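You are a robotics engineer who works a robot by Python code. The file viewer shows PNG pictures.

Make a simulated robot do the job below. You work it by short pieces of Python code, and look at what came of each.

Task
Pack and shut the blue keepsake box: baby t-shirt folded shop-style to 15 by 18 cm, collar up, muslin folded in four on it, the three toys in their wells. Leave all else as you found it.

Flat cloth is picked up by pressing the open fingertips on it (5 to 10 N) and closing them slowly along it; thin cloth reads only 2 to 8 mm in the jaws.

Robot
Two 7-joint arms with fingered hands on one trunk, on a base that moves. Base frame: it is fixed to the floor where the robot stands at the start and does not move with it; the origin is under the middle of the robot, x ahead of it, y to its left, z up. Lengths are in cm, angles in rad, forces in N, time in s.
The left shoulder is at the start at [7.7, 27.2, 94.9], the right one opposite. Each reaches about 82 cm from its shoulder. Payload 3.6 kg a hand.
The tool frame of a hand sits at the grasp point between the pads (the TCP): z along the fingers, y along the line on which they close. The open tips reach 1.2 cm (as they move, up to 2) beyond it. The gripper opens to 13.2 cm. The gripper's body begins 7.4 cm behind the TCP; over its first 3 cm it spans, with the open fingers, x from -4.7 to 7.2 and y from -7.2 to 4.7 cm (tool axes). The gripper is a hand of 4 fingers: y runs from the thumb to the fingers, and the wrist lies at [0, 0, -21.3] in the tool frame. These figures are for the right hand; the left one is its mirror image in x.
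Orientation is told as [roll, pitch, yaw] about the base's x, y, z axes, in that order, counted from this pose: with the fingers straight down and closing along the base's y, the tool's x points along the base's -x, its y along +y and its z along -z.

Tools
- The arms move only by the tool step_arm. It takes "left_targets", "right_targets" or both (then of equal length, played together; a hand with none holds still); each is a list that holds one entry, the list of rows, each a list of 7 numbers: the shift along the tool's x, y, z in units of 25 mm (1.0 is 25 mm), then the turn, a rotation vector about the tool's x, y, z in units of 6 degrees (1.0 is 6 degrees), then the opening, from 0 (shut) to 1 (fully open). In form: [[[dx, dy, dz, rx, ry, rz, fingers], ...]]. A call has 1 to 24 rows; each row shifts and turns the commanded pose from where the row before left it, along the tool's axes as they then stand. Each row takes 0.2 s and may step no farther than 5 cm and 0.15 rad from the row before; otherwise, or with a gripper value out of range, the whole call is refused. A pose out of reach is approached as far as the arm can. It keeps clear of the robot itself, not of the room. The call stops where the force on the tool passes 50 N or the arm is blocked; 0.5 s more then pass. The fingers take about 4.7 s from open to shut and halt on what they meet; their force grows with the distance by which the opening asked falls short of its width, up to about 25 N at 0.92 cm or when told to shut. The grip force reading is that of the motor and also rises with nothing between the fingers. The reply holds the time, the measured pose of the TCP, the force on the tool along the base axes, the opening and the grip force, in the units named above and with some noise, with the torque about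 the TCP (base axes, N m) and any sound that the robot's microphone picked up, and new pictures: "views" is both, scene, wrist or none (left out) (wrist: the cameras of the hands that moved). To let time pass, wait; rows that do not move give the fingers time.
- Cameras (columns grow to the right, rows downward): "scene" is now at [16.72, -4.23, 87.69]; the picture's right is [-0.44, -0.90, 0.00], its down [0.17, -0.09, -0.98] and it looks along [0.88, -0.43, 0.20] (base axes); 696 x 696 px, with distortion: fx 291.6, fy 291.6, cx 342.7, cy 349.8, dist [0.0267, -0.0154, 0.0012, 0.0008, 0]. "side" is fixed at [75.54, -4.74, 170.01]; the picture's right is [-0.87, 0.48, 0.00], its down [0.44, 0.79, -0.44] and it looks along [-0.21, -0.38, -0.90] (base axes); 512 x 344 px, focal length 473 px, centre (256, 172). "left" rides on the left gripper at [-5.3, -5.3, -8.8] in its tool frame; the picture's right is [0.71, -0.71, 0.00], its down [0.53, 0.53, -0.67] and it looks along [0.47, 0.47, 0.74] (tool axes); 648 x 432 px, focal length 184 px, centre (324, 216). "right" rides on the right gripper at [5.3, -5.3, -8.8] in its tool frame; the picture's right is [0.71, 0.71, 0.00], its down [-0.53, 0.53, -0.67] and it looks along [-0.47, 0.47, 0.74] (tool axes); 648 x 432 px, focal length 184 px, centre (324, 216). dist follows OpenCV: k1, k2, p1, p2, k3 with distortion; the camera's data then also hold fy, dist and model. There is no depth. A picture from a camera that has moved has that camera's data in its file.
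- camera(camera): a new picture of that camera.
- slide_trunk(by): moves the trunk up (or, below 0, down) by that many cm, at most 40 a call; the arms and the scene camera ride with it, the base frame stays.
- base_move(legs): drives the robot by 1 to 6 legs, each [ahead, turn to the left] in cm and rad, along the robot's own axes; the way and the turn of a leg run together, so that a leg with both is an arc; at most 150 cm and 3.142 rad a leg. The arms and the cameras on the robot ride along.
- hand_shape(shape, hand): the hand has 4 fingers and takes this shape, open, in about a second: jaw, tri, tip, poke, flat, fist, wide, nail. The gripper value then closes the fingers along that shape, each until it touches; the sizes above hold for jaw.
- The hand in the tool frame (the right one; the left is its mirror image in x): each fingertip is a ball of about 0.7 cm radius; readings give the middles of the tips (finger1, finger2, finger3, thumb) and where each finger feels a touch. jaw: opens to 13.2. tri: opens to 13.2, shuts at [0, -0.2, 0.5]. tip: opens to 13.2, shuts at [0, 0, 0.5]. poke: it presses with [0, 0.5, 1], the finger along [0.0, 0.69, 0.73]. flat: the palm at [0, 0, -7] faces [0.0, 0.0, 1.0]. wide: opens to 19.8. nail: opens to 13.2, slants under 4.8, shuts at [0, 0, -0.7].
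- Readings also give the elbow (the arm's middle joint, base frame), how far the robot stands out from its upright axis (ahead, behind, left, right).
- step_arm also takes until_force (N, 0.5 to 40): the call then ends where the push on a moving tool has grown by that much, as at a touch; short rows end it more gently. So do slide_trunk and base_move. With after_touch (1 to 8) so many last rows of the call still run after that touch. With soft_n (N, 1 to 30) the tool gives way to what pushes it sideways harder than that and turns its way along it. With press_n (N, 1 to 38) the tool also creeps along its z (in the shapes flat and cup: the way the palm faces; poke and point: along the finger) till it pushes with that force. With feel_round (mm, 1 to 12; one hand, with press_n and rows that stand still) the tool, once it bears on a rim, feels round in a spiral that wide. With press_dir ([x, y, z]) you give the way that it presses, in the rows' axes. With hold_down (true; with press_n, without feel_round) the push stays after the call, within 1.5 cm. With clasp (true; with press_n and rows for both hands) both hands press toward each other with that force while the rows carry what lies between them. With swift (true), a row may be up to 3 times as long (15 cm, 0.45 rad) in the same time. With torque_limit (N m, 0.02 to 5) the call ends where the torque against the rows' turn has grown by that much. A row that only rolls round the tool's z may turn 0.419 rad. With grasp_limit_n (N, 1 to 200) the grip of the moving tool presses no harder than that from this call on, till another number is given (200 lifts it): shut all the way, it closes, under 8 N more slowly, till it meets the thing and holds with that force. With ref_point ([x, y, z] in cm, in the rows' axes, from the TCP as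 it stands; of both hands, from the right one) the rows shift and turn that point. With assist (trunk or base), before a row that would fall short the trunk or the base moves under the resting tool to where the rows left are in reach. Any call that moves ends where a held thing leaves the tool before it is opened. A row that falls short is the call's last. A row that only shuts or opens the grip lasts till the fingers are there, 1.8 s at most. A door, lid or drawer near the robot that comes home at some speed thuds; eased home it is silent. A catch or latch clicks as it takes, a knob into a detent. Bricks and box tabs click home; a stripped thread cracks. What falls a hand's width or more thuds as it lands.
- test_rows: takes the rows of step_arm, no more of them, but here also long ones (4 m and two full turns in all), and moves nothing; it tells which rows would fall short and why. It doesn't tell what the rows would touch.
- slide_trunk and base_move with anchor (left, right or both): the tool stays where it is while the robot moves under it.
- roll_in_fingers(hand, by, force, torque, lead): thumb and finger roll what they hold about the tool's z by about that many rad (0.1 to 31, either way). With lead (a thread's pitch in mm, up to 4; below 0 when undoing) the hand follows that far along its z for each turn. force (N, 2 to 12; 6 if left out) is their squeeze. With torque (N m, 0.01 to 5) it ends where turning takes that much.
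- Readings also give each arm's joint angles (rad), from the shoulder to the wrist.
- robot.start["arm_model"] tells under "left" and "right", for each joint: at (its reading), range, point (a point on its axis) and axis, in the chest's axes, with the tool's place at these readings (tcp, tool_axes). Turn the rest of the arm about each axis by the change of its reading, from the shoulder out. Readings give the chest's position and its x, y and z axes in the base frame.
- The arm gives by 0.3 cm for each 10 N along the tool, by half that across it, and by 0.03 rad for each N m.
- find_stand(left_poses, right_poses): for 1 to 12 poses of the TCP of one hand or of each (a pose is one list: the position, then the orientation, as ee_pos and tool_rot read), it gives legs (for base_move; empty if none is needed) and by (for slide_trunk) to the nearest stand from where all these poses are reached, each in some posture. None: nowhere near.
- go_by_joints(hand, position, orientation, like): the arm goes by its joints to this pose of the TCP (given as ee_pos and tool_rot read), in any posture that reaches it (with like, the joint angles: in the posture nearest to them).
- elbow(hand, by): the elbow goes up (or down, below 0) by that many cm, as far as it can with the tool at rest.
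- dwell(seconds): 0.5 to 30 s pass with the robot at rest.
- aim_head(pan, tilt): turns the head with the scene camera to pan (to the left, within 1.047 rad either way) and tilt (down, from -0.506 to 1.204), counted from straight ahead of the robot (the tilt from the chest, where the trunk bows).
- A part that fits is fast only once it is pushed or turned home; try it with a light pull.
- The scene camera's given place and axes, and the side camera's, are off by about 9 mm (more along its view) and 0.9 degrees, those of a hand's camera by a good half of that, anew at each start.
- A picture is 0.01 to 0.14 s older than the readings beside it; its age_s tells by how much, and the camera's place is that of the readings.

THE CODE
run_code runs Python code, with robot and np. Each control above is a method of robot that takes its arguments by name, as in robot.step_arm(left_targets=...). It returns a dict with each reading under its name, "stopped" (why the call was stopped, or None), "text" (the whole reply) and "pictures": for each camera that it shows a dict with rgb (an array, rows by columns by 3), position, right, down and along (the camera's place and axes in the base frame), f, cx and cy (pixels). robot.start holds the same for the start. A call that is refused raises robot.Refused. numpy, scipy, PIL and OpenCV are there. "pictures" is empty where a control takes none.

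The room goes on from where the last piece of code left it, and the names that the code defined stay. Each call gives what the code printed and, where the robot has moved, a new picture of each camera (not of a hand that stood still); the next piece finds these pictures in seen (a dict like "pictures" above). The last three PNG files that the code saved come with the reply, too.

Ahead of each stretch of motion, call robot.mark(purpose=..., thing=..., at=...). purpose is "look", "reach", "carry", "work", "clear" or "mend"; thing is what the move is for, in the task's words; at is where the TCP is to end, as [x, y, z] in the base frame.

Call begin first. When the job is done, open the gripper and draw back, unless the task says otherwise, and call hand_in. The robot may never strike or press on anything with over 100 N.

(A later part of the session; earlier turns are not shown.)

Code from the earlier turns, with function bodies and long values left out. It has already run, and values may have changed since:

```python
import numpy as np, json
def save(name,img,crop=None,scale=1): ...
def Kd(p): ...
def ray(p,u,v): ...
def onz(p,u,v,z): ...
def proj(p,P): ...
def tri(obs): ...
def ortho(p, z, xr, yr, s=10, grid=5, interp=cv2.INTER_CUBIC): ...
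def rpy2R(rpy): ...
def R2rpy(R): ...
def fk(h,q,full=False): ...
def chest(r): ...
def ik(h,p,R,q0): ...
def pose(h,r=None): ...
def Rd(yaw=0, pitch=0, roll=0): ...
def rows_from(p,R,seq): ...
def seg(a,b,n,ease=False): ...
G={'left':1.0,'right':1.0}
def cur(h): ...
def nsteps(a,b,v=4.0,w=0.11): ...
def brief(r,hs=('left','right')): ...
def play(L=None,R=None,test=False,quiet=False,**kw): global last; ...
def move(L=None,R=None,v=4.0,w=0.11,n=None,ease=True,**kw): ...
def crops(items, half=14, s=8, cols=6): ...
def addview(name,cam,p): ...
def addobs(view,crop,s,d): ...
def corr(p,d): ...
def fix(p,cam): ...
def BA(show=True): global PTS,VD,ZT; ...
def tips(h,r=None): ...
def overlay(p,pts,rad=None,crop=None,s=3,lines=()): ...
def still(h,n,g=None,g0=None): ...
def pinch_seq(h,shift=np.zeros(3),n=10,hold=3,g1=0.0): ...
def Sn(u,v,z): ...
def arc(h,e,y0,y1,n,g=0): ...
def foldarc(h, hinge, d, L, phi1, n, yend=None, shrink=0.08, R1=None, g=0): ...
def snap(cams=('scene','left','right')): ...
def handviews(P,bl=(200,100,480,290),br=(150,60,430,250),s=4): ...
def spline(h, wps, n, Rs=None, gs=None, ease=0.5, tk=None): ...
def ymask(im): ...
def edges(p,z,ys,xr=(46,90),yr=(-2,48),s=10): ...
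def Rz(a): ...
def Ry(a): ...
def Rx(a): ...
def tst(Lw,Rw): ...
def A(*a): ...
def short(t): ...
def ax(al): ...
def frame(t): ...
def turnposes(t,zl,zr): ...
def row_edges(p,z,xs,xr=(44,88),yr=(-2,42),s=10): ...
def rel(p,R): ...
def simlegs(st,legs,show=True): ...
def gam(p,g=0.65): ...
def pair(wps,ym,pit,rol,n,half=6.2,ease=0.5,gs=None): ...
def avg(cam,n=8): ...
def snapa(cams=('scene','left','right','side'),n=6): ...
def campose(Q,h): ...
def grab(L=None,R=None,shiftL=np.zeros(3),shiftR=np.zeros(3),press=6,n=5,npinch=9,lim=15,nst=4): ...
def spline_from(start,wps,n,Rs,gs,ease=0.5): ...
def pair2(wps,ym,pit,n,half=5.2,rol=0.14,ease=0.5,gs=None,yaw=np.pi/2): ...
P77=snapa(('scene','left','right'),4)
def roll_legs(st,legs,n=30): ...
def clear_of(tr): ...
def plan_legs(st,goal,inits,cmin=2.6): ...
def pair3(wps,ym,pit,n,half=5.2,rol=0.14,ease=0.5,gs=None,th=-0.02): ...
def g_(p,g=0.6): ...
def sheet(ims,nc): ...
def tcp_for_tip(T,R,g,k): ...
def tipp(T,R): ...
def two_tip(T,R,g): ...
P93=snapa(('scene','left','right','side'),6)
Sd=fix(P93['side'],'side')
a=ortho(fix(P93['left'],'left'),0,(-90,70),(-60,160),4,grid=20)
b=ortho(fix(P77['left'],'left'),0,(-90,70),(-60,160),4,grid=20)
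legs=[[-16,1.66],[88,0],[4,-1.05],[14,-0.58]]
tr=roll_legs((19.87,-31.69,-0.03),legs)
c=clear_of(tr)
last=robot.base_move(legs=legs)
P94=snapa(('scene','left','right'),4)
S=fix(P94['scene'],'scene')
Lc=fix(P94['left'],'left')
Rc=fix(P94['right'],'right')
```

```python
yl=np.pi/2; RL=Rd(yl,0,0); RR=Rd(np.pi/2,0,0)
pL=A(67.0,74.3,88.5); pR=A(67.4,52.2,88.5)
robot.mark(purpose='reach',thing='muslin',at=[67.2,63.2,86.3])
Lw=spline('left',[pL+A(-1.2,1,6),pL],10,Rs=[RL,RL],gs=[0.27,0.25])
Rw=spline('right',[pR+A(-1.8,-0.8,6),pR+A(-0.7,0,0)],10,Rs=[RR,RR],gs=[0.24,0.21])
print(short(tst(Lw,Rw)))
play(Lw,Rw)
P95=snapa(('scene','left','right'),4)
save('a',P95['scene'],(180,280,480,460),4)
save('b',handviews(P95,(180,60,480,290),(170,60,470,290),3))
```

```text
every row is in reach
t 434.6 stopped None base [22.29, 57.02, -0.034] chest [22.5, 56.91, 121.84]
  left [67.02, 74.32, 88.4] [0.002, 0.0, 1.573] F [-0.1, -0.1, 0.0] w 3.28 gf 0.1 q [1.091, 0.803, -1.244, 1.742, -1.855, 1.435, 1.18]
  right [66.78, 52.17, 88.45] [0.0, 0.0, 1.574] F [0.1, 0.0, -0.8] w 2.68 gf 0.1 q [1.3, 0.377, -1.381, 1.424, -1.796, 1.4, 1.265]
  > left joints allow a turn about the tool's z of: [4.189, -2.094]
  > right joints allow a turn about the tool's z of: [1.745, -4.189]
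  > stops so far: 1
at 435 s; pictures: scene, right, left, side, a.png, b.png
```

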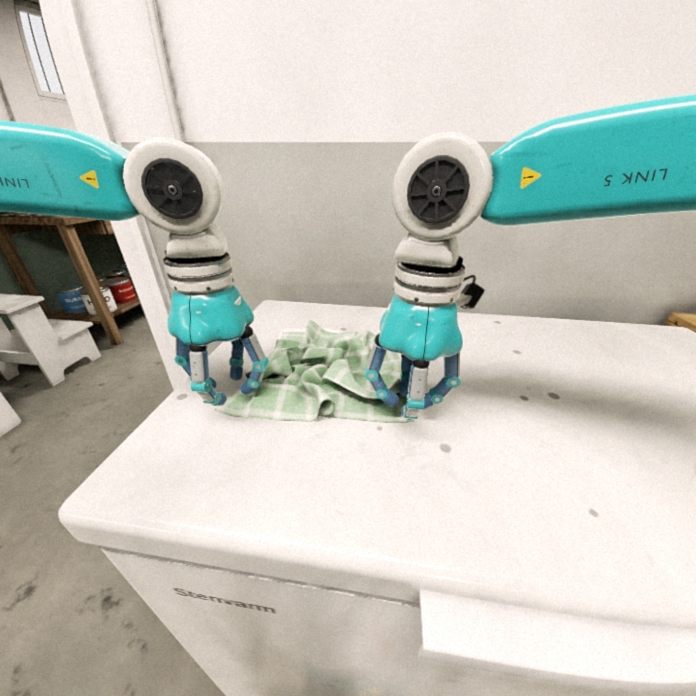

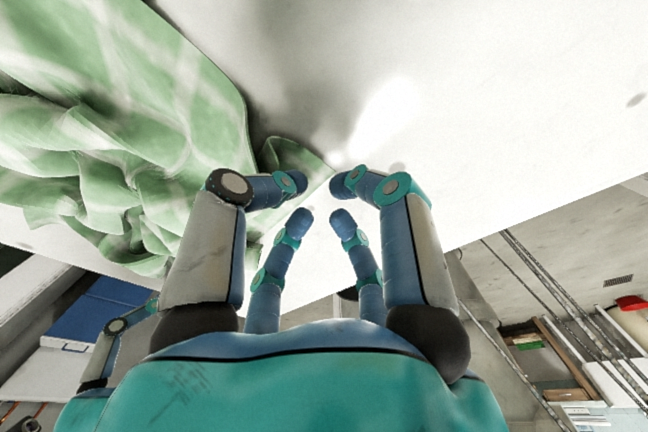

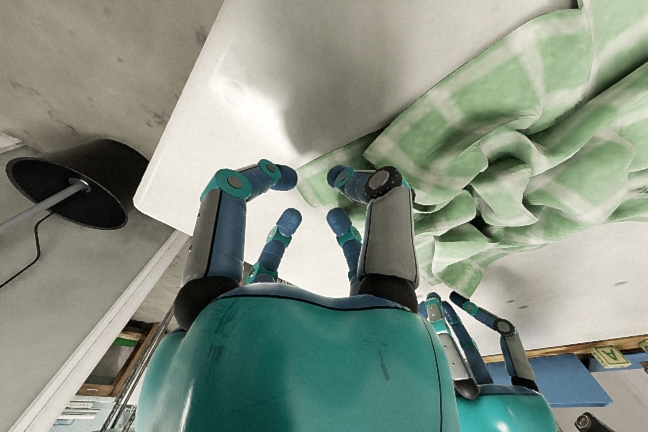

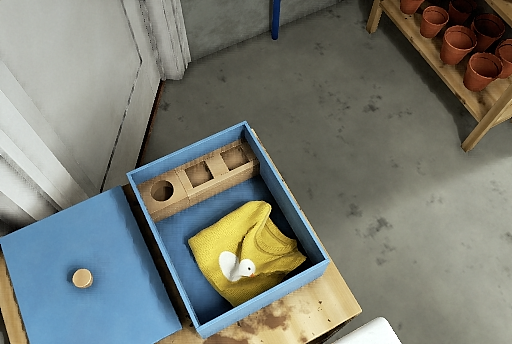

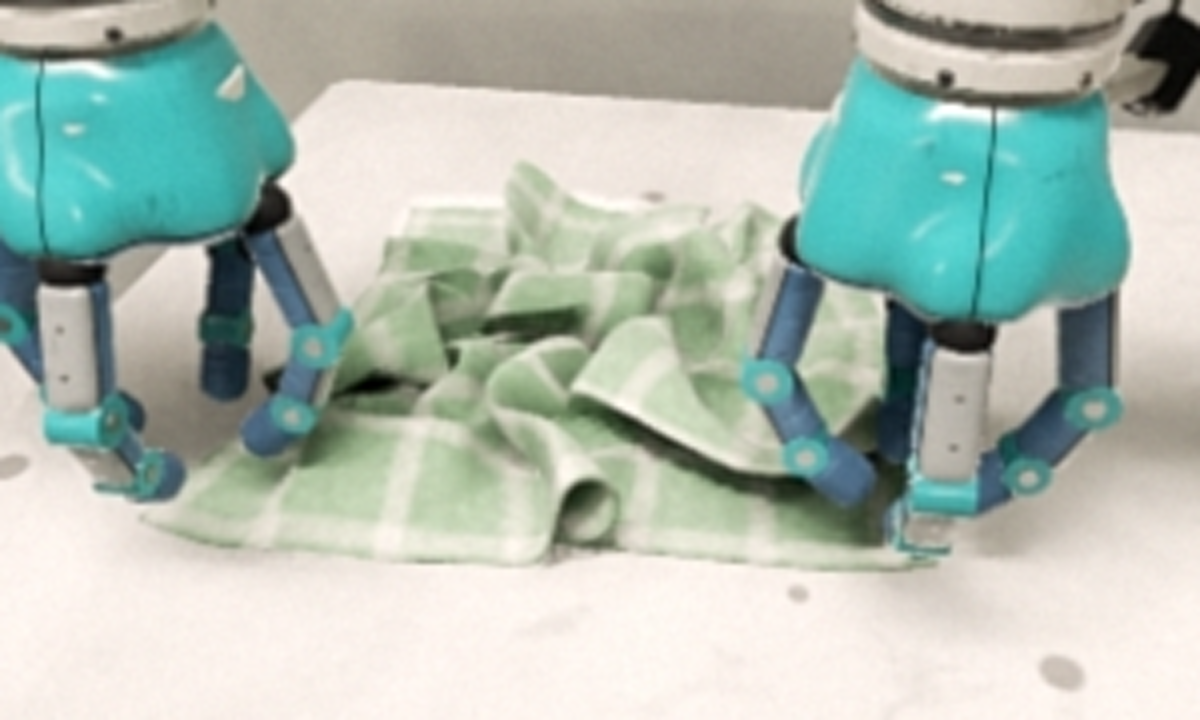

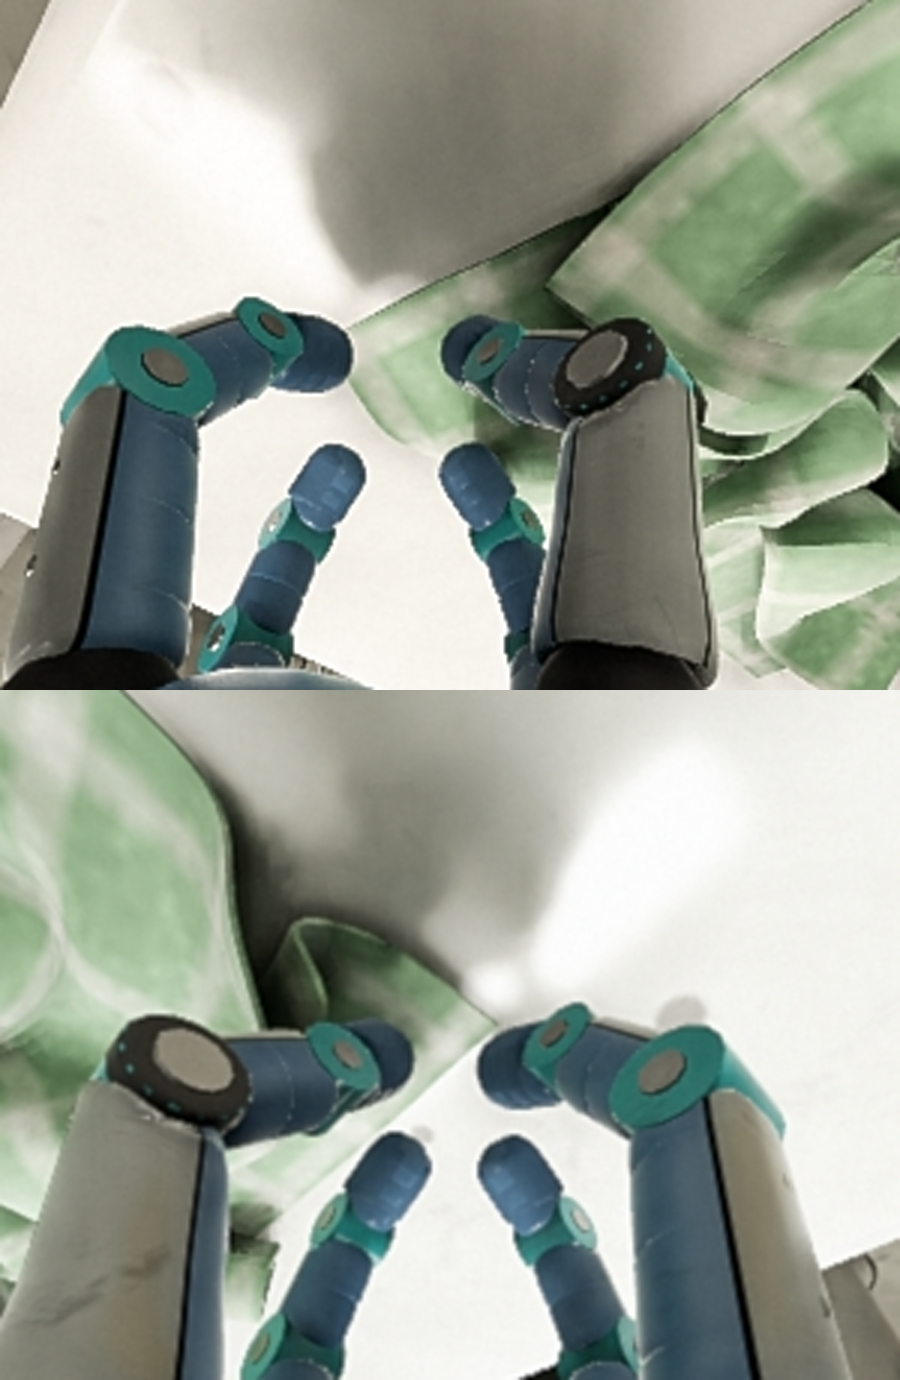

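```python
Lc=fix(P95['left'],'left');Rc=fix(P95['right'],'right')
print('L corner',onz(Lc,295,170,85.1),'edge',onz(Lc,380,128,85.1),onz(Lc,316,207,85.1))
print('R corner',onz(Rc,336,171,85.1),'edge',onz(Rc,262,232,85.1),onz(Rc,300,145,85.4),'loop',onz(Rc,278,165,85.3),onz(Rc,270,137,86.8))
save('a',np.hstack([ortho(gam(Lc,1.3),85.1,(62,74),(68,80),40,grid=1),ortho(gam(Rc,1.0),85.1,(62,74),(46,58),40,grid=1)]))
```

```text
L corner [66.5  75.94 85.1 ] edge [72.95 73.93 85.1 ] [64.95 72.18 85.1 ]
R corner [66.24 50.96 85.1 ] edge [66.42 60.6  85.1 ] [69.41 51.28 85.4 ] loop [69.56 53.52 85.3 ] [71.13 51.62 86.8 ]
at 435 s; pictures: a.png
```

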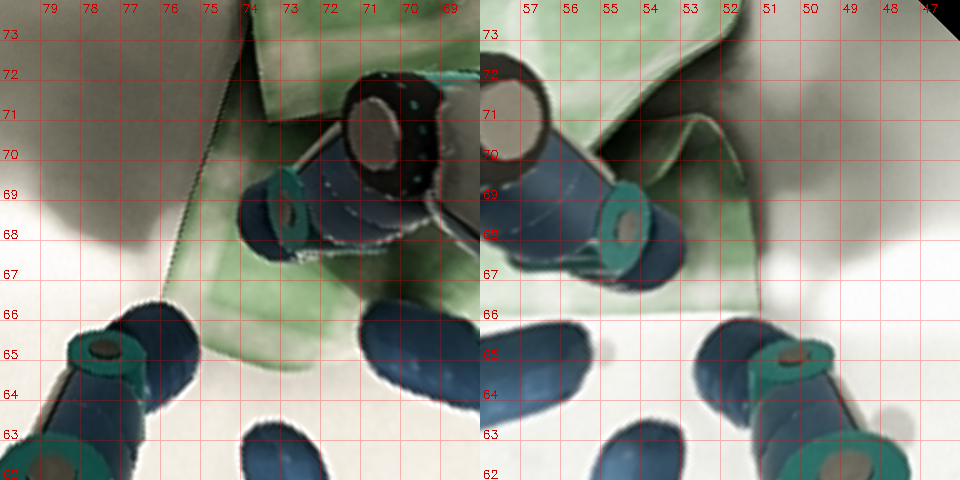

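```python
robot.mark(purpose='reach',thing='muslin',at=[67.1,63.3,86.2])
grab(L=(A(66.8,74.35,86.45),Rd(np.pi/2-0.25,0,0),0.25),R=(A(67.5,52.35,86.45),Rd(np.pi/2,0,0),0.21),press=6,n=4,npinch=8,lim=18,nst=4)
P96=snapa(('scene','left','right'),3)
save('a',P96['scene'],(180,280,480,460),4)
save('b',handviews(P96,(220,110,420,260),(220,110,420,260),4))
```

```text
t 437.2 stopped None base [22.29, 57.02, -0.034] chest [22.42, 56.89, 121.85]
  left [66.91, 74.24, 86.22] [-0.005, 0.004, 1.318] F [0.8, 0.1, 6.0] w 3.36 gf 0.1 q [1.075, 0.789, -1.286, 1.714, -1.883, 1.379, 0.922]
  right [67.48, 52.46, 85.97] [-0.003, -0.004, 1.567] F [0.2, -1.1, 6.9] w 2.84 gf 0.1 q [1.272, 0.335, -1.401, 1.339, -1.822, 1.358, 1.23]
  > left_mean force: [0.57, 0.05, 4.16]
  > right_mean force: [0.11, -0.57, 3.58]
  > left joints allow a turn about the tool's z of: [4.014, -2.443]
  > right joints allow a turn about the tool's z of: [2.269, -4.189]
  > stops so far: 1
t 440.7 stopped None base [22.29, 57.02, -0.034] chest [22.41, 56.9, 121.85]
  left [66.8, 74.3, 86.03] [0.0, 0.0, 1.318] F [-0.2, 0.9, 5.8] w 1.5 gf 18.0 q [1.073, 0.785, -1.29, 1.71, -1.885, 1.382, 0.922]
  right [67.5, 52.44, 85.59] [-0.002, -0.002, 1.566] F [0.5, -0.6, 6.3] w 1.46 gf 17.9 q [1.267, 0.33, -1.405, 1.328, -1.822, 1.353, 1.225]
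  > left_mean force: [-0.16, 0.42, 6.69]
  > right_mean force: [0.53, -0.59, 6.14]
  > left joints allow a turn about the tool's z of: [4.014, -2.443]
  > right joints allow a turn about the tool's z of: [2.269, -4.189]
  > stops so far: 1
[[-0.63, -0.04, 0.03], [0.01, 0.52, 0.1], [0.82, -0.05, 0.24], [-0.03, -0.99, 0.14]] [[0.45, 0.0, 0.1], [0.01, 0.56, 0.06], [-0.45, -0.02, 0.12], [0.01, -0.68, 0.08]]
at 441 s; pictures: scene, right, left, side, a.png, b.png
```

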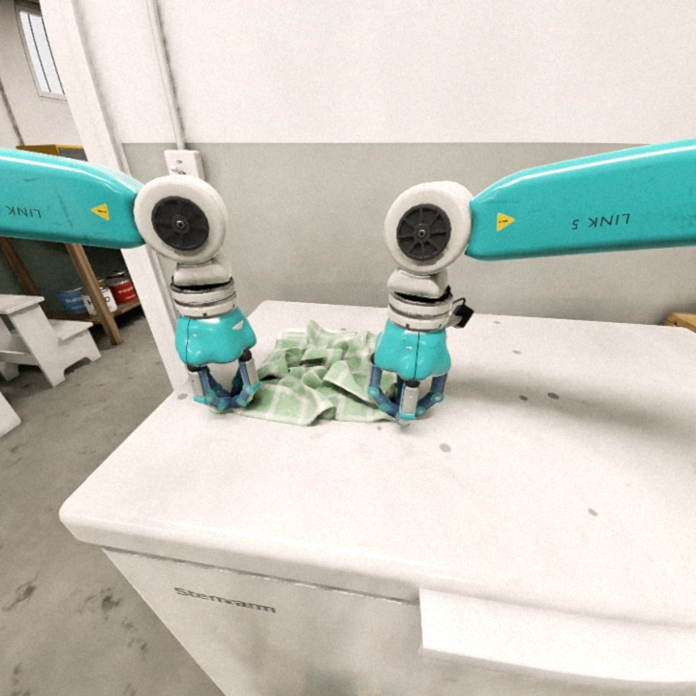

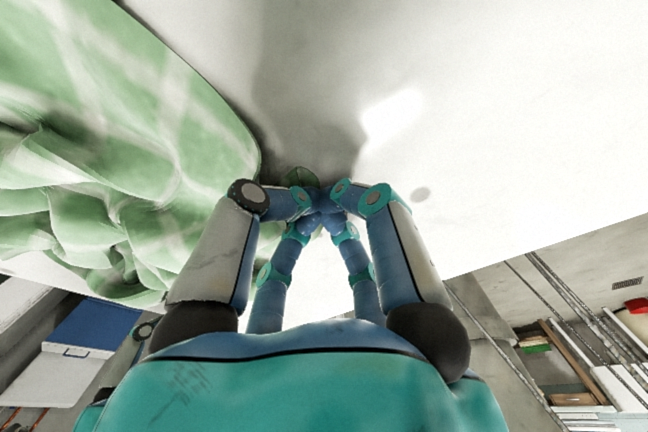

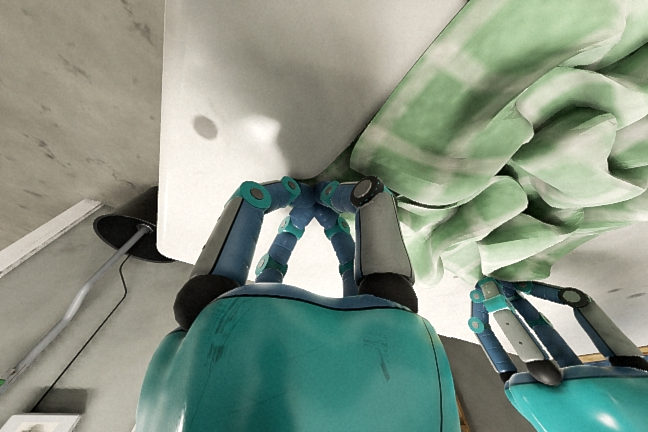

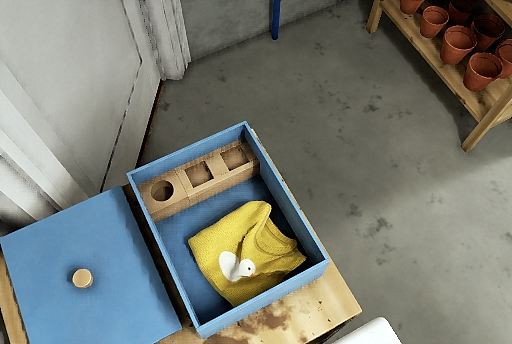

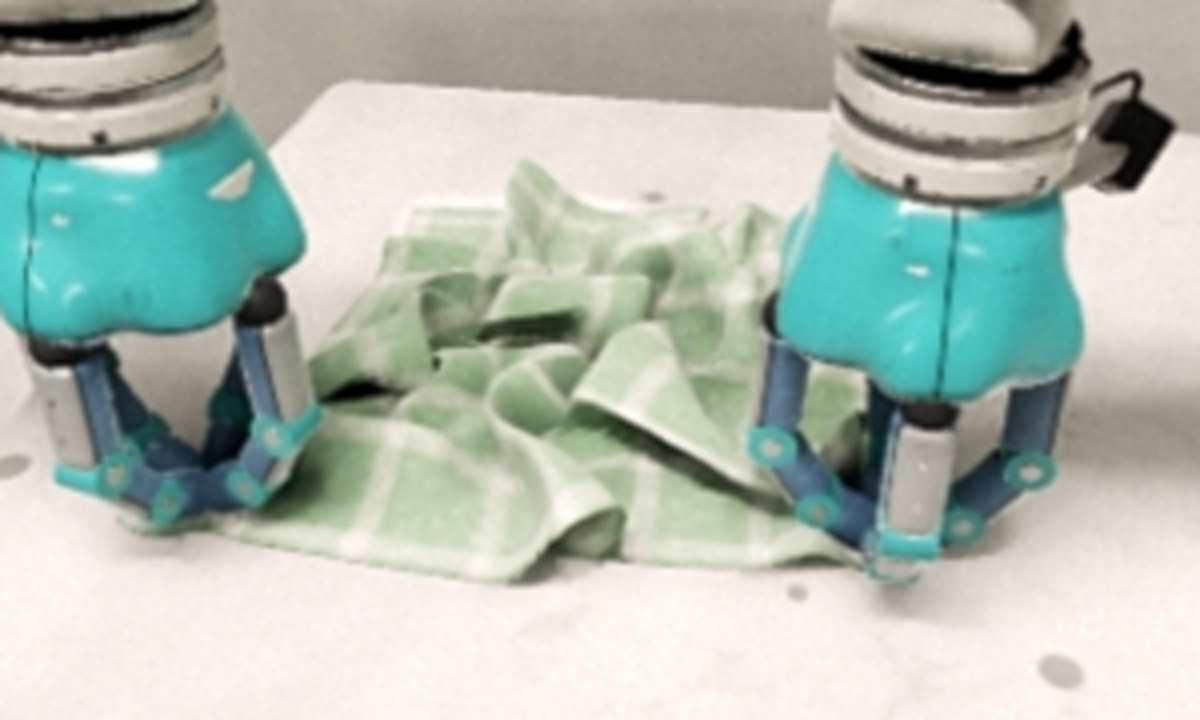

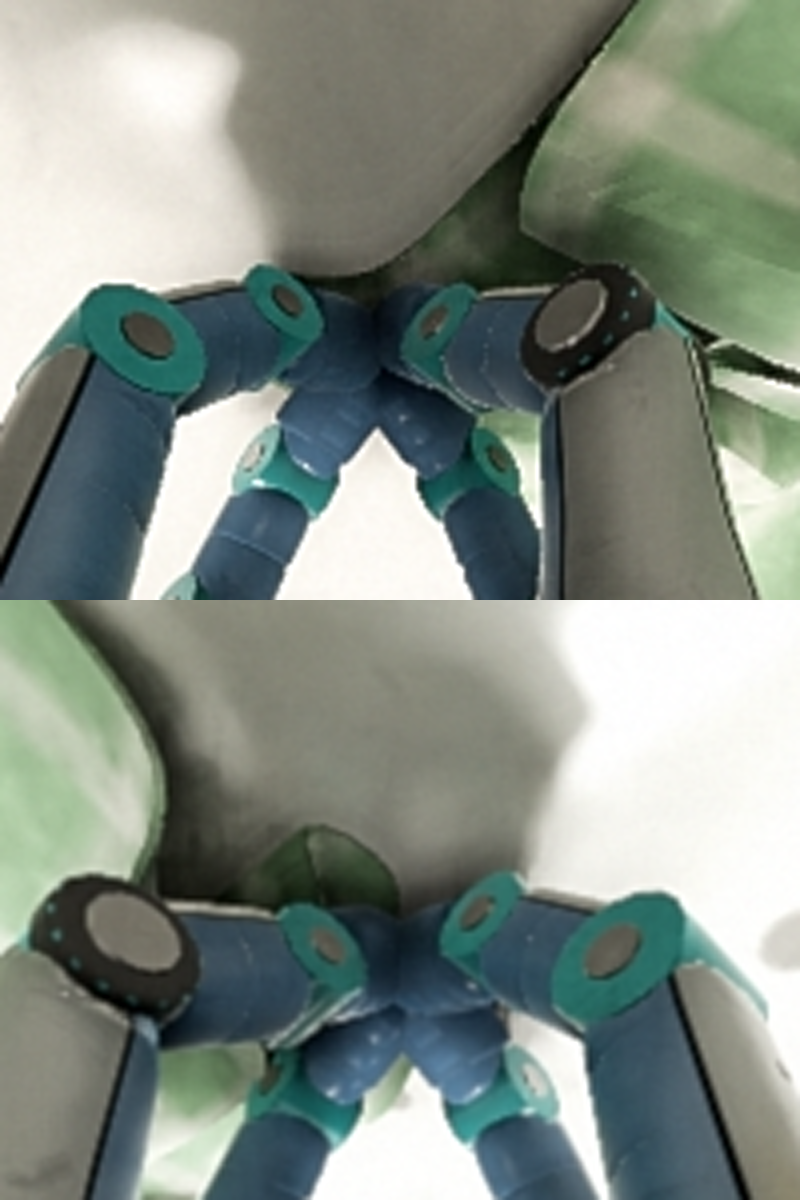

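```python
robot.mark(purpose='work',thing='muslin',at=[67.1,63.3,89])
pl,Rl,_=cur('left');pr,Rr,_=cur('right')
move(L=(pl+A(0,0,3.2),Rl,0),R=(pr+A(0,0,3.5),Rr,0),n=4)
print(last['left_fingertips'],last['right_fingertips'])
P97=snapa(('scene','left','right'),3)
save('a',P97['scene'],(180,280,480,460),4)
save('b',handviews(P97,(220,110,420,260),(220,110,420,260),4))
```

```text
t 441.6 stopped stopped in row 3 (right hand): the held thing left the tool; the commanded pose is now the measured one base [22.29, 57.02, -0.034] chest [22.5, 56.9, 121.82]
  left [66.86, 74.37, 88.04] [0.002, 0.0, 1.318] F [-0.1, -0.2, -0.1] w 1.46 gf 17.9 q [1.1, 0.808, -1.269, 1.745, -1.852, 1.415, 0.93]
  right [67.5, 52.4, 87.89] [0.0, 0.0, 1.565] F [0.2, 0.2, -0.7] w 0.86 gf 0.1 q [1.299, 0.356, -1.382, 1.374, -1.796, 1.391, 1.244]
  > left joints allow a turn about the tool's z of: [3.84, -2.443]
  > right joints allow a turn about the tool's z of: [2.269, -4.189]
  > stops so far: 1
  > stopped in row 3 (right hand): the held thing left the tool; the commanded pose is now the measured one
[[-0.63, -0.04, 0.03], [0.02, 0.34, 0.01], [0.8, 0.01, 0.25], [0.02, -0.85, 0.21]] [[0.76, 0.02, 0.36], [-0.02, 0.87, 0.35], [-0.85, 0.04, 0.41], [-0.03, -0.87, 0.43]]
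at 442 s; pictures: scene, right, left, side, a.png, b.png
```

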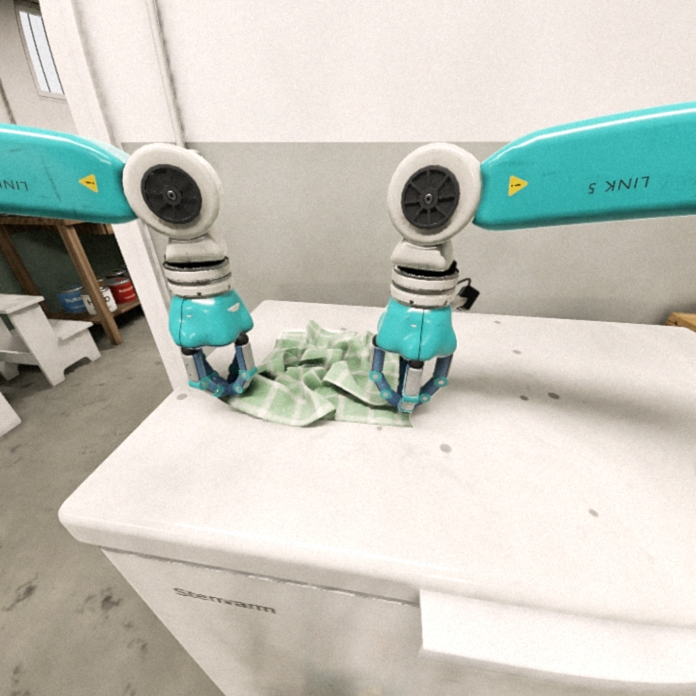

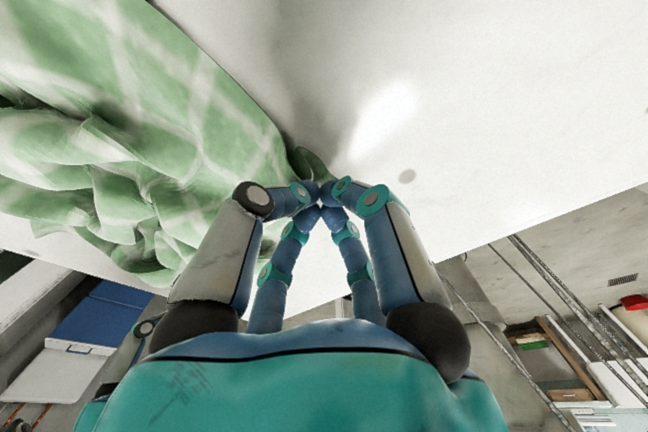

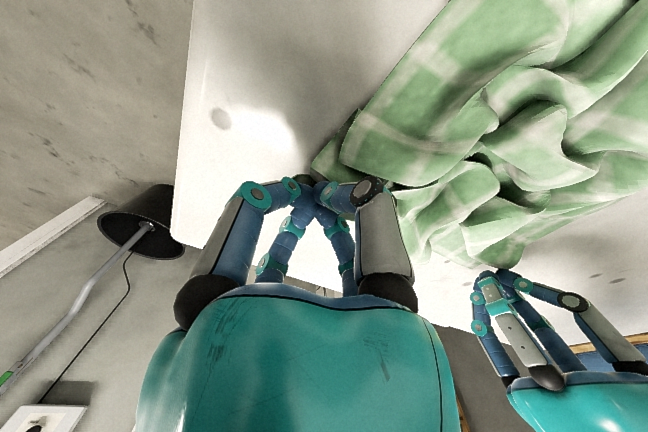

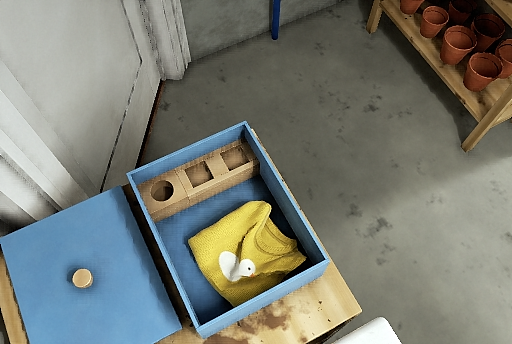

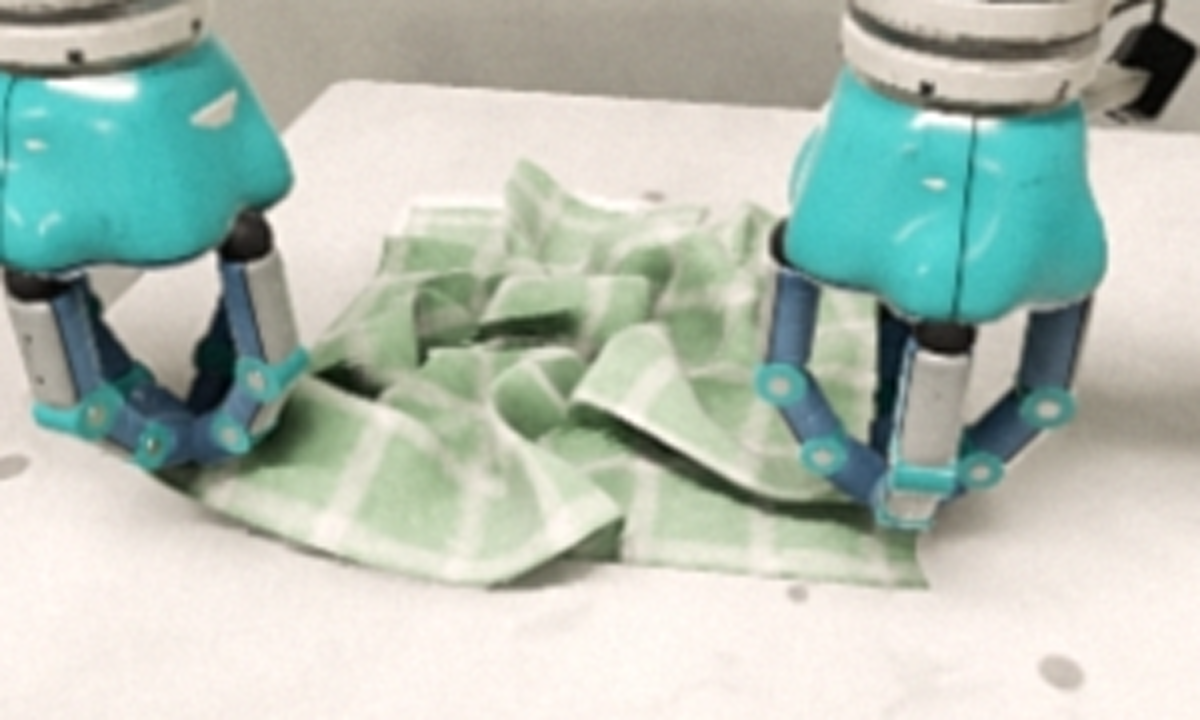

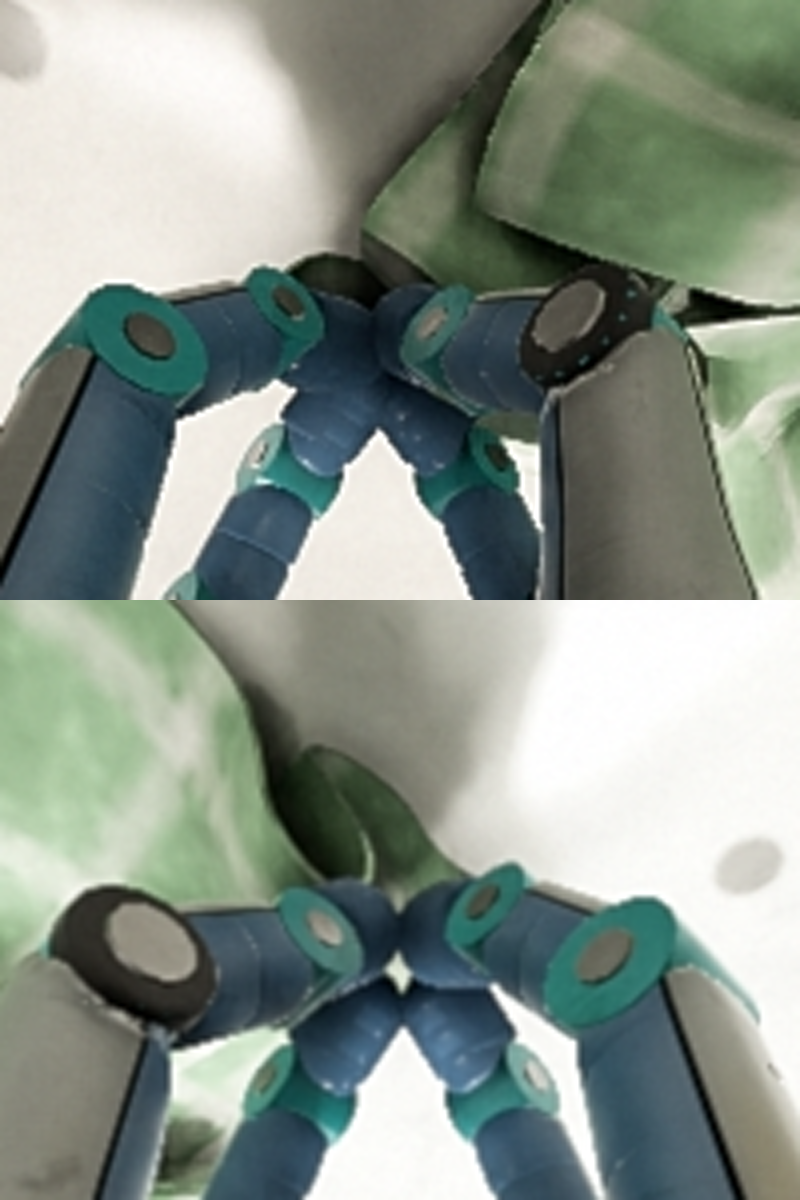

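```python
S=fix(P97['scene'],'scene'); S0=fix(P94['scene'],'scene')
d=onz(S,412.5,427,85.1)-onz(S0,415,421,85.1); c=A(66.25,51.0,85.1)+d; print(c,onz(S,340,420,85.1))
G['right']=0.06
Rr=Rd(np.pi/2+0.7,0,0); pc=A(c[0]+2.2,c[1]+2.1,86.3)
robot.mark(purpose='mend',thing='muslin',at=pc.round(1).tolist())
Rw=spline('right',[pc+A(-0.7,-0.2,1.4),pc],7,Rs=[Rd(np.pi/2+0.55,0,0),Rr],gs=[0.24,0.26],tk=[0.7,1],ease=0.2)
play(None,Rw)
P98=snapa(('scene','right'),3)
save('a',P98['scene'],(280,300,480,460),5)
save('b',P98['right'],(200,90,440,270),4)
```

```text
[65.24 51.39 85.1 ] [65.6  59.97 85.1 ]
t 443.7 stopped None base [22.29, 57.02, -0.034] chest [22.49, 56.9, 121.83]
  right [67.43, 53.39, 86.3] [0.0, 0.002, 2.274] F [0.1, 0.0, -0.5] w 3.4 gf 0.1 q [1.314, 0.314, -1.442, 1.319, -1.777, 1.335, 0.539]
  > right joints allow a turn about the tool's z of: [2.967, -3.491]
  > stops so far: 1
at 444 s; pictures: scene, right, side, a.png, b.png
```

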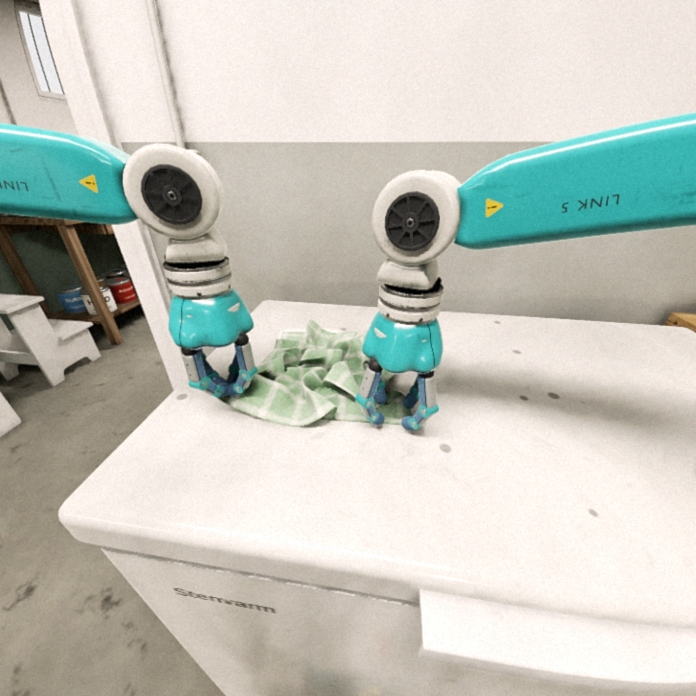

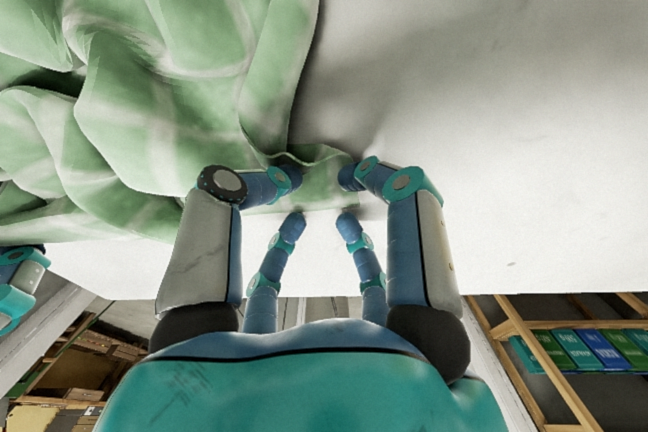

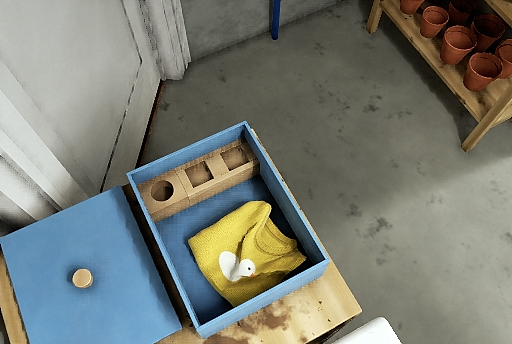

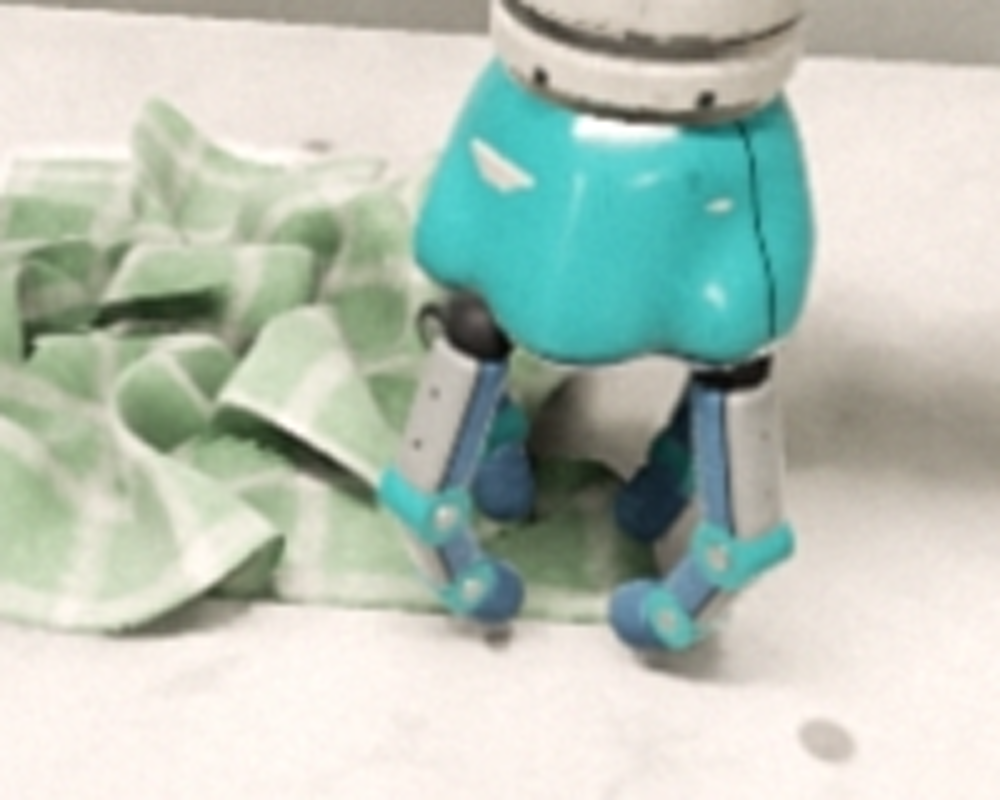

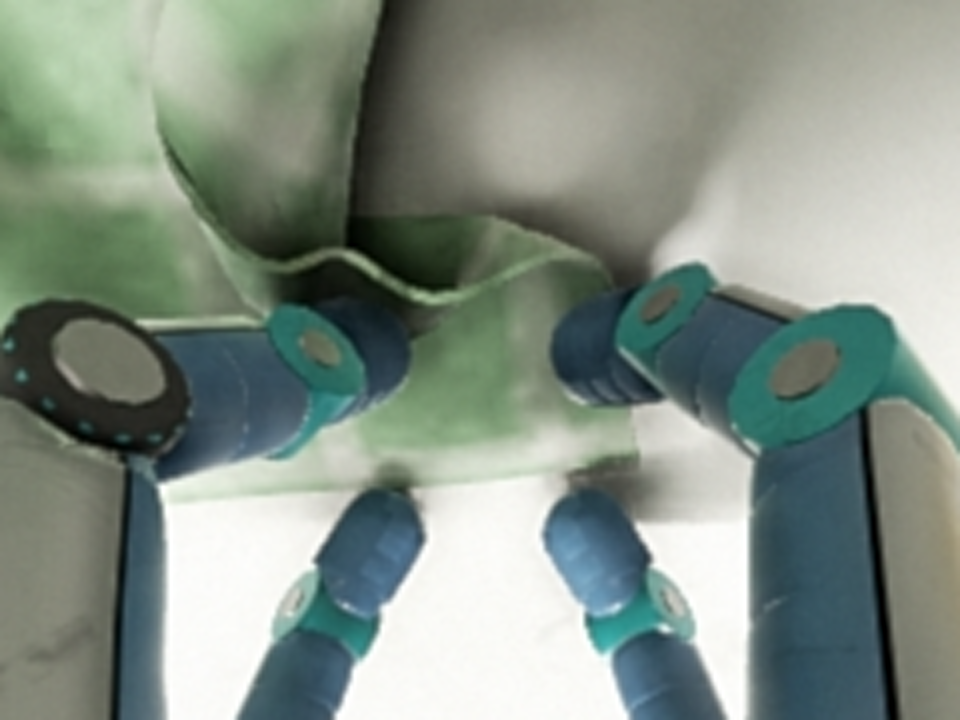

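```python
p,R,g=cur('right')
grab(R=(A(67.85,53.45,86.15),R,0.26),press=6,n=2,npinch=8,lim=18,nst=3)
P99=snapa(('scene','right'),3)
save('a',P99['scene'],(280,300,480,460),5)
save('b',P99['right'],(200,90,440,270),4)
```

```text
t 445.5 stopped None base [22.29, 57.02, -0.034] chest [22.46, 56.9, 121.84]
  right [67.84, 53.61, 86.05] [-0.003, 0.002, 2.271] F [0.1, -1.0, 7.4] w 3.52 gf 0.1 q [1.312, 0.3, -1.442, 1.288, -1.778, 1.328, 0.524]
  > left_mean force: [-0.13, -0.15, -0.21]
  > right_mean force: [-0.09, -0.47, 4.17]
  > right joints allow a turn about the tool's z of: [2.967, -3.491]
  > stops so far: 1
t 449.1 stopped None base [22.29, 57.02, -0.034] chest [22.45, 56.9, 121.84]
  right [67.86, 53.61, 85.57] [0.0, 0.002, 2.272] F [0.1, -1.3, 6.7] w 1.4 gf 17.5 q [1.307, 0.291, -1.445, 1.274, -1.778, 1.325, 0.517]
  > left_mean force: [-0.12, -0.17, -0.13]
  > right_mean force: [0.01, -0.6, 5.09]
  > right joints allow a turn about the tool's z of: [2.967, -3.491]
  > stops so far: 1
[[-0.63, -0.04, 0.03], [0.02, 0.34, 0.01], [0.64, -0.01, 0.28], [0.02, -0.85, 0.21]] [[0.58, -0.05, 0.07], [0.0, 0.53, 0.16], [-0.58, -0.05, 0.05], [0.03, -0.56, 0.1]]
at 449 s; pictures: scene, right, side, a.png, b.png
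```

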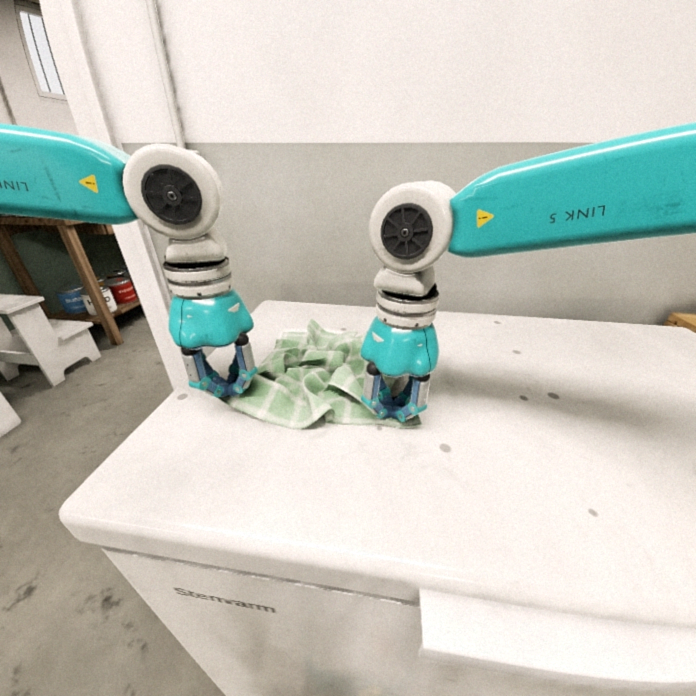

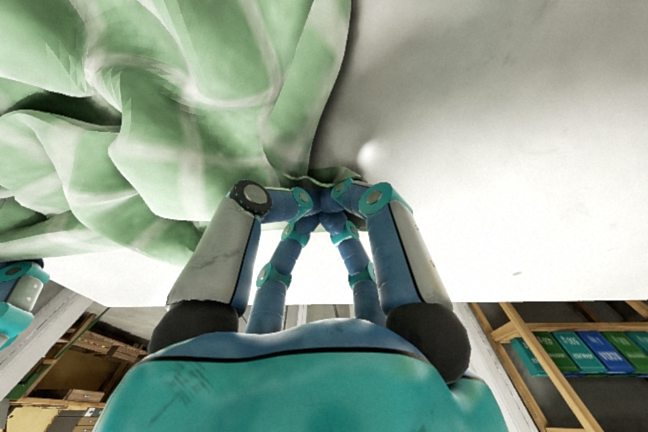

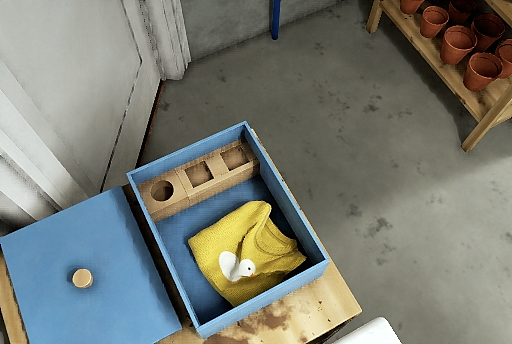

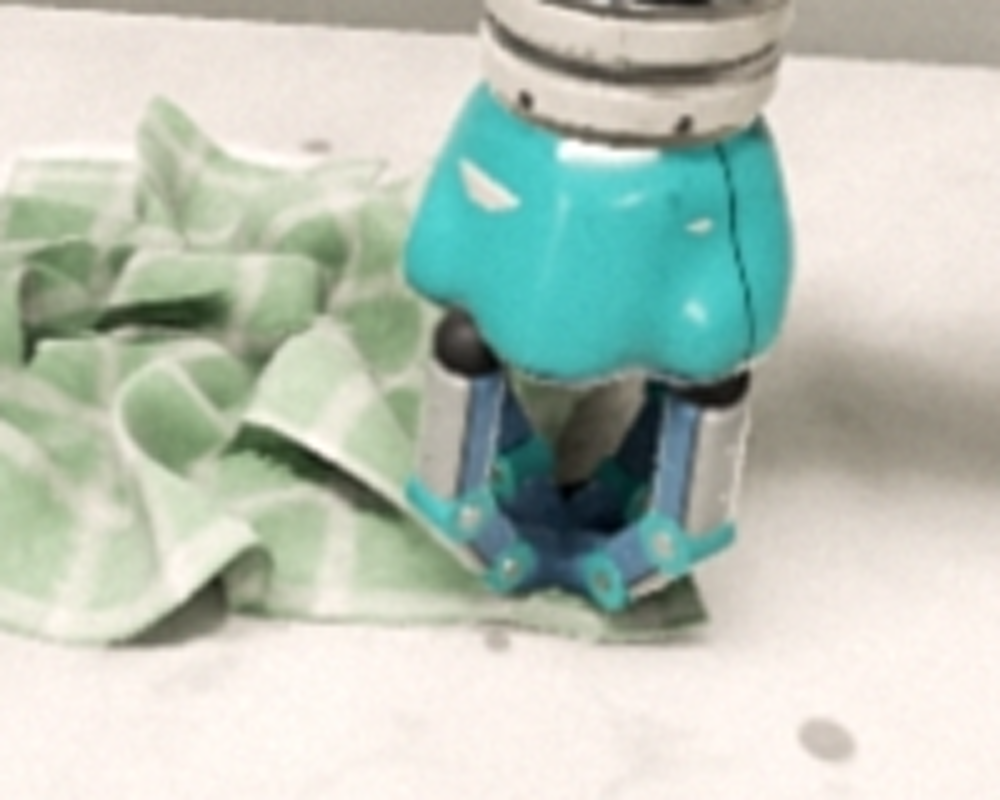

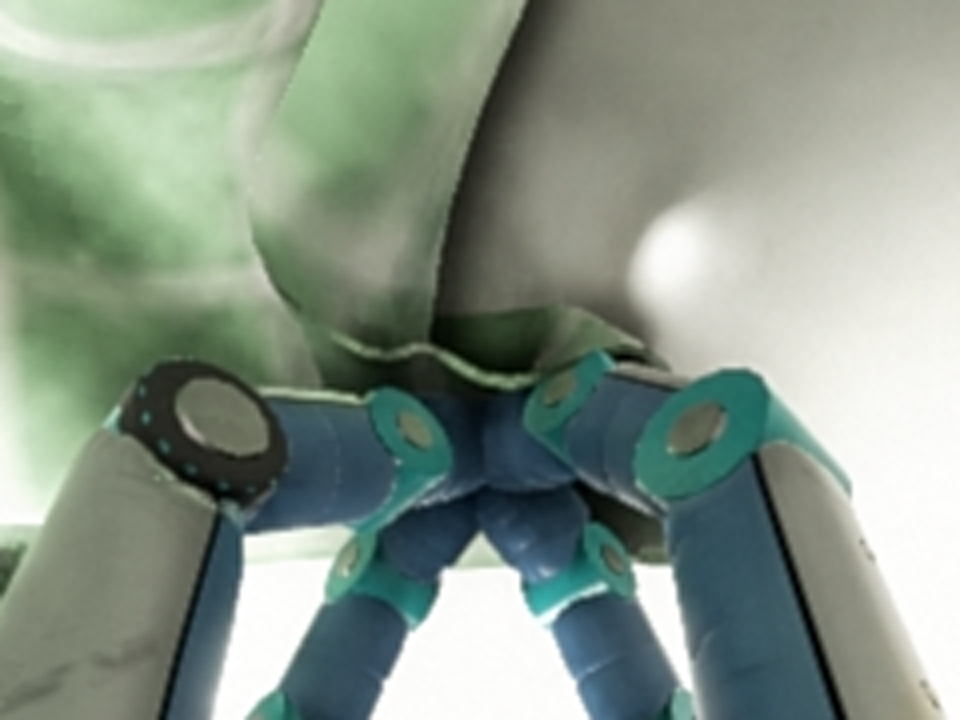

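```python
p,R,g=cur('right')
move(R=(p+A(0,0,3.0),R,0),n=4)
print(last['left_fingertips'],last['right_fingertips'])
P100=snapa(('scene','right'),3)
save('a',P100['scene'],(280,300,480,460),5)
save('b',P100['right'],(200,60,440,270),4)
```

```text
t 450.2 stopped stopped in row 4 (right hand): the held thing left the tool; the commanded pose is now the measured one base [22.29, 57.02, -0.034] chest [22.5, 56.88, 121.83]
  right [67.83, 53.55, 88.28] [0.002, 0.002, 2.27] F [0.2, 0.2, -1.1] w 0.86 gf 0.2 q [1.346, 0.325, -1.421, 1.328, -1.749, 1.365, 0.538]
  > right joints allow a turn about the tool's z of: [2.967, -3.491]
  > stops so far: 1
  > stopped in row 4 (right hand): the held thing left the tool; the commanded pose is now the measured one
[[-0.63, -0.04, 0.03], [0.02, 0.34, 0.01], [0.64, -0.01, 0.28], [0.02, -0.85, 0.21]] [[0.73, 0.08, 0.34], [-0.02, 0.75, 0.35], [-0.9, -0.05, 0.39], [-0.03, -0.78, 0.31]]
at 450 s; pictures: scene, right, side, a.png, b.png
```

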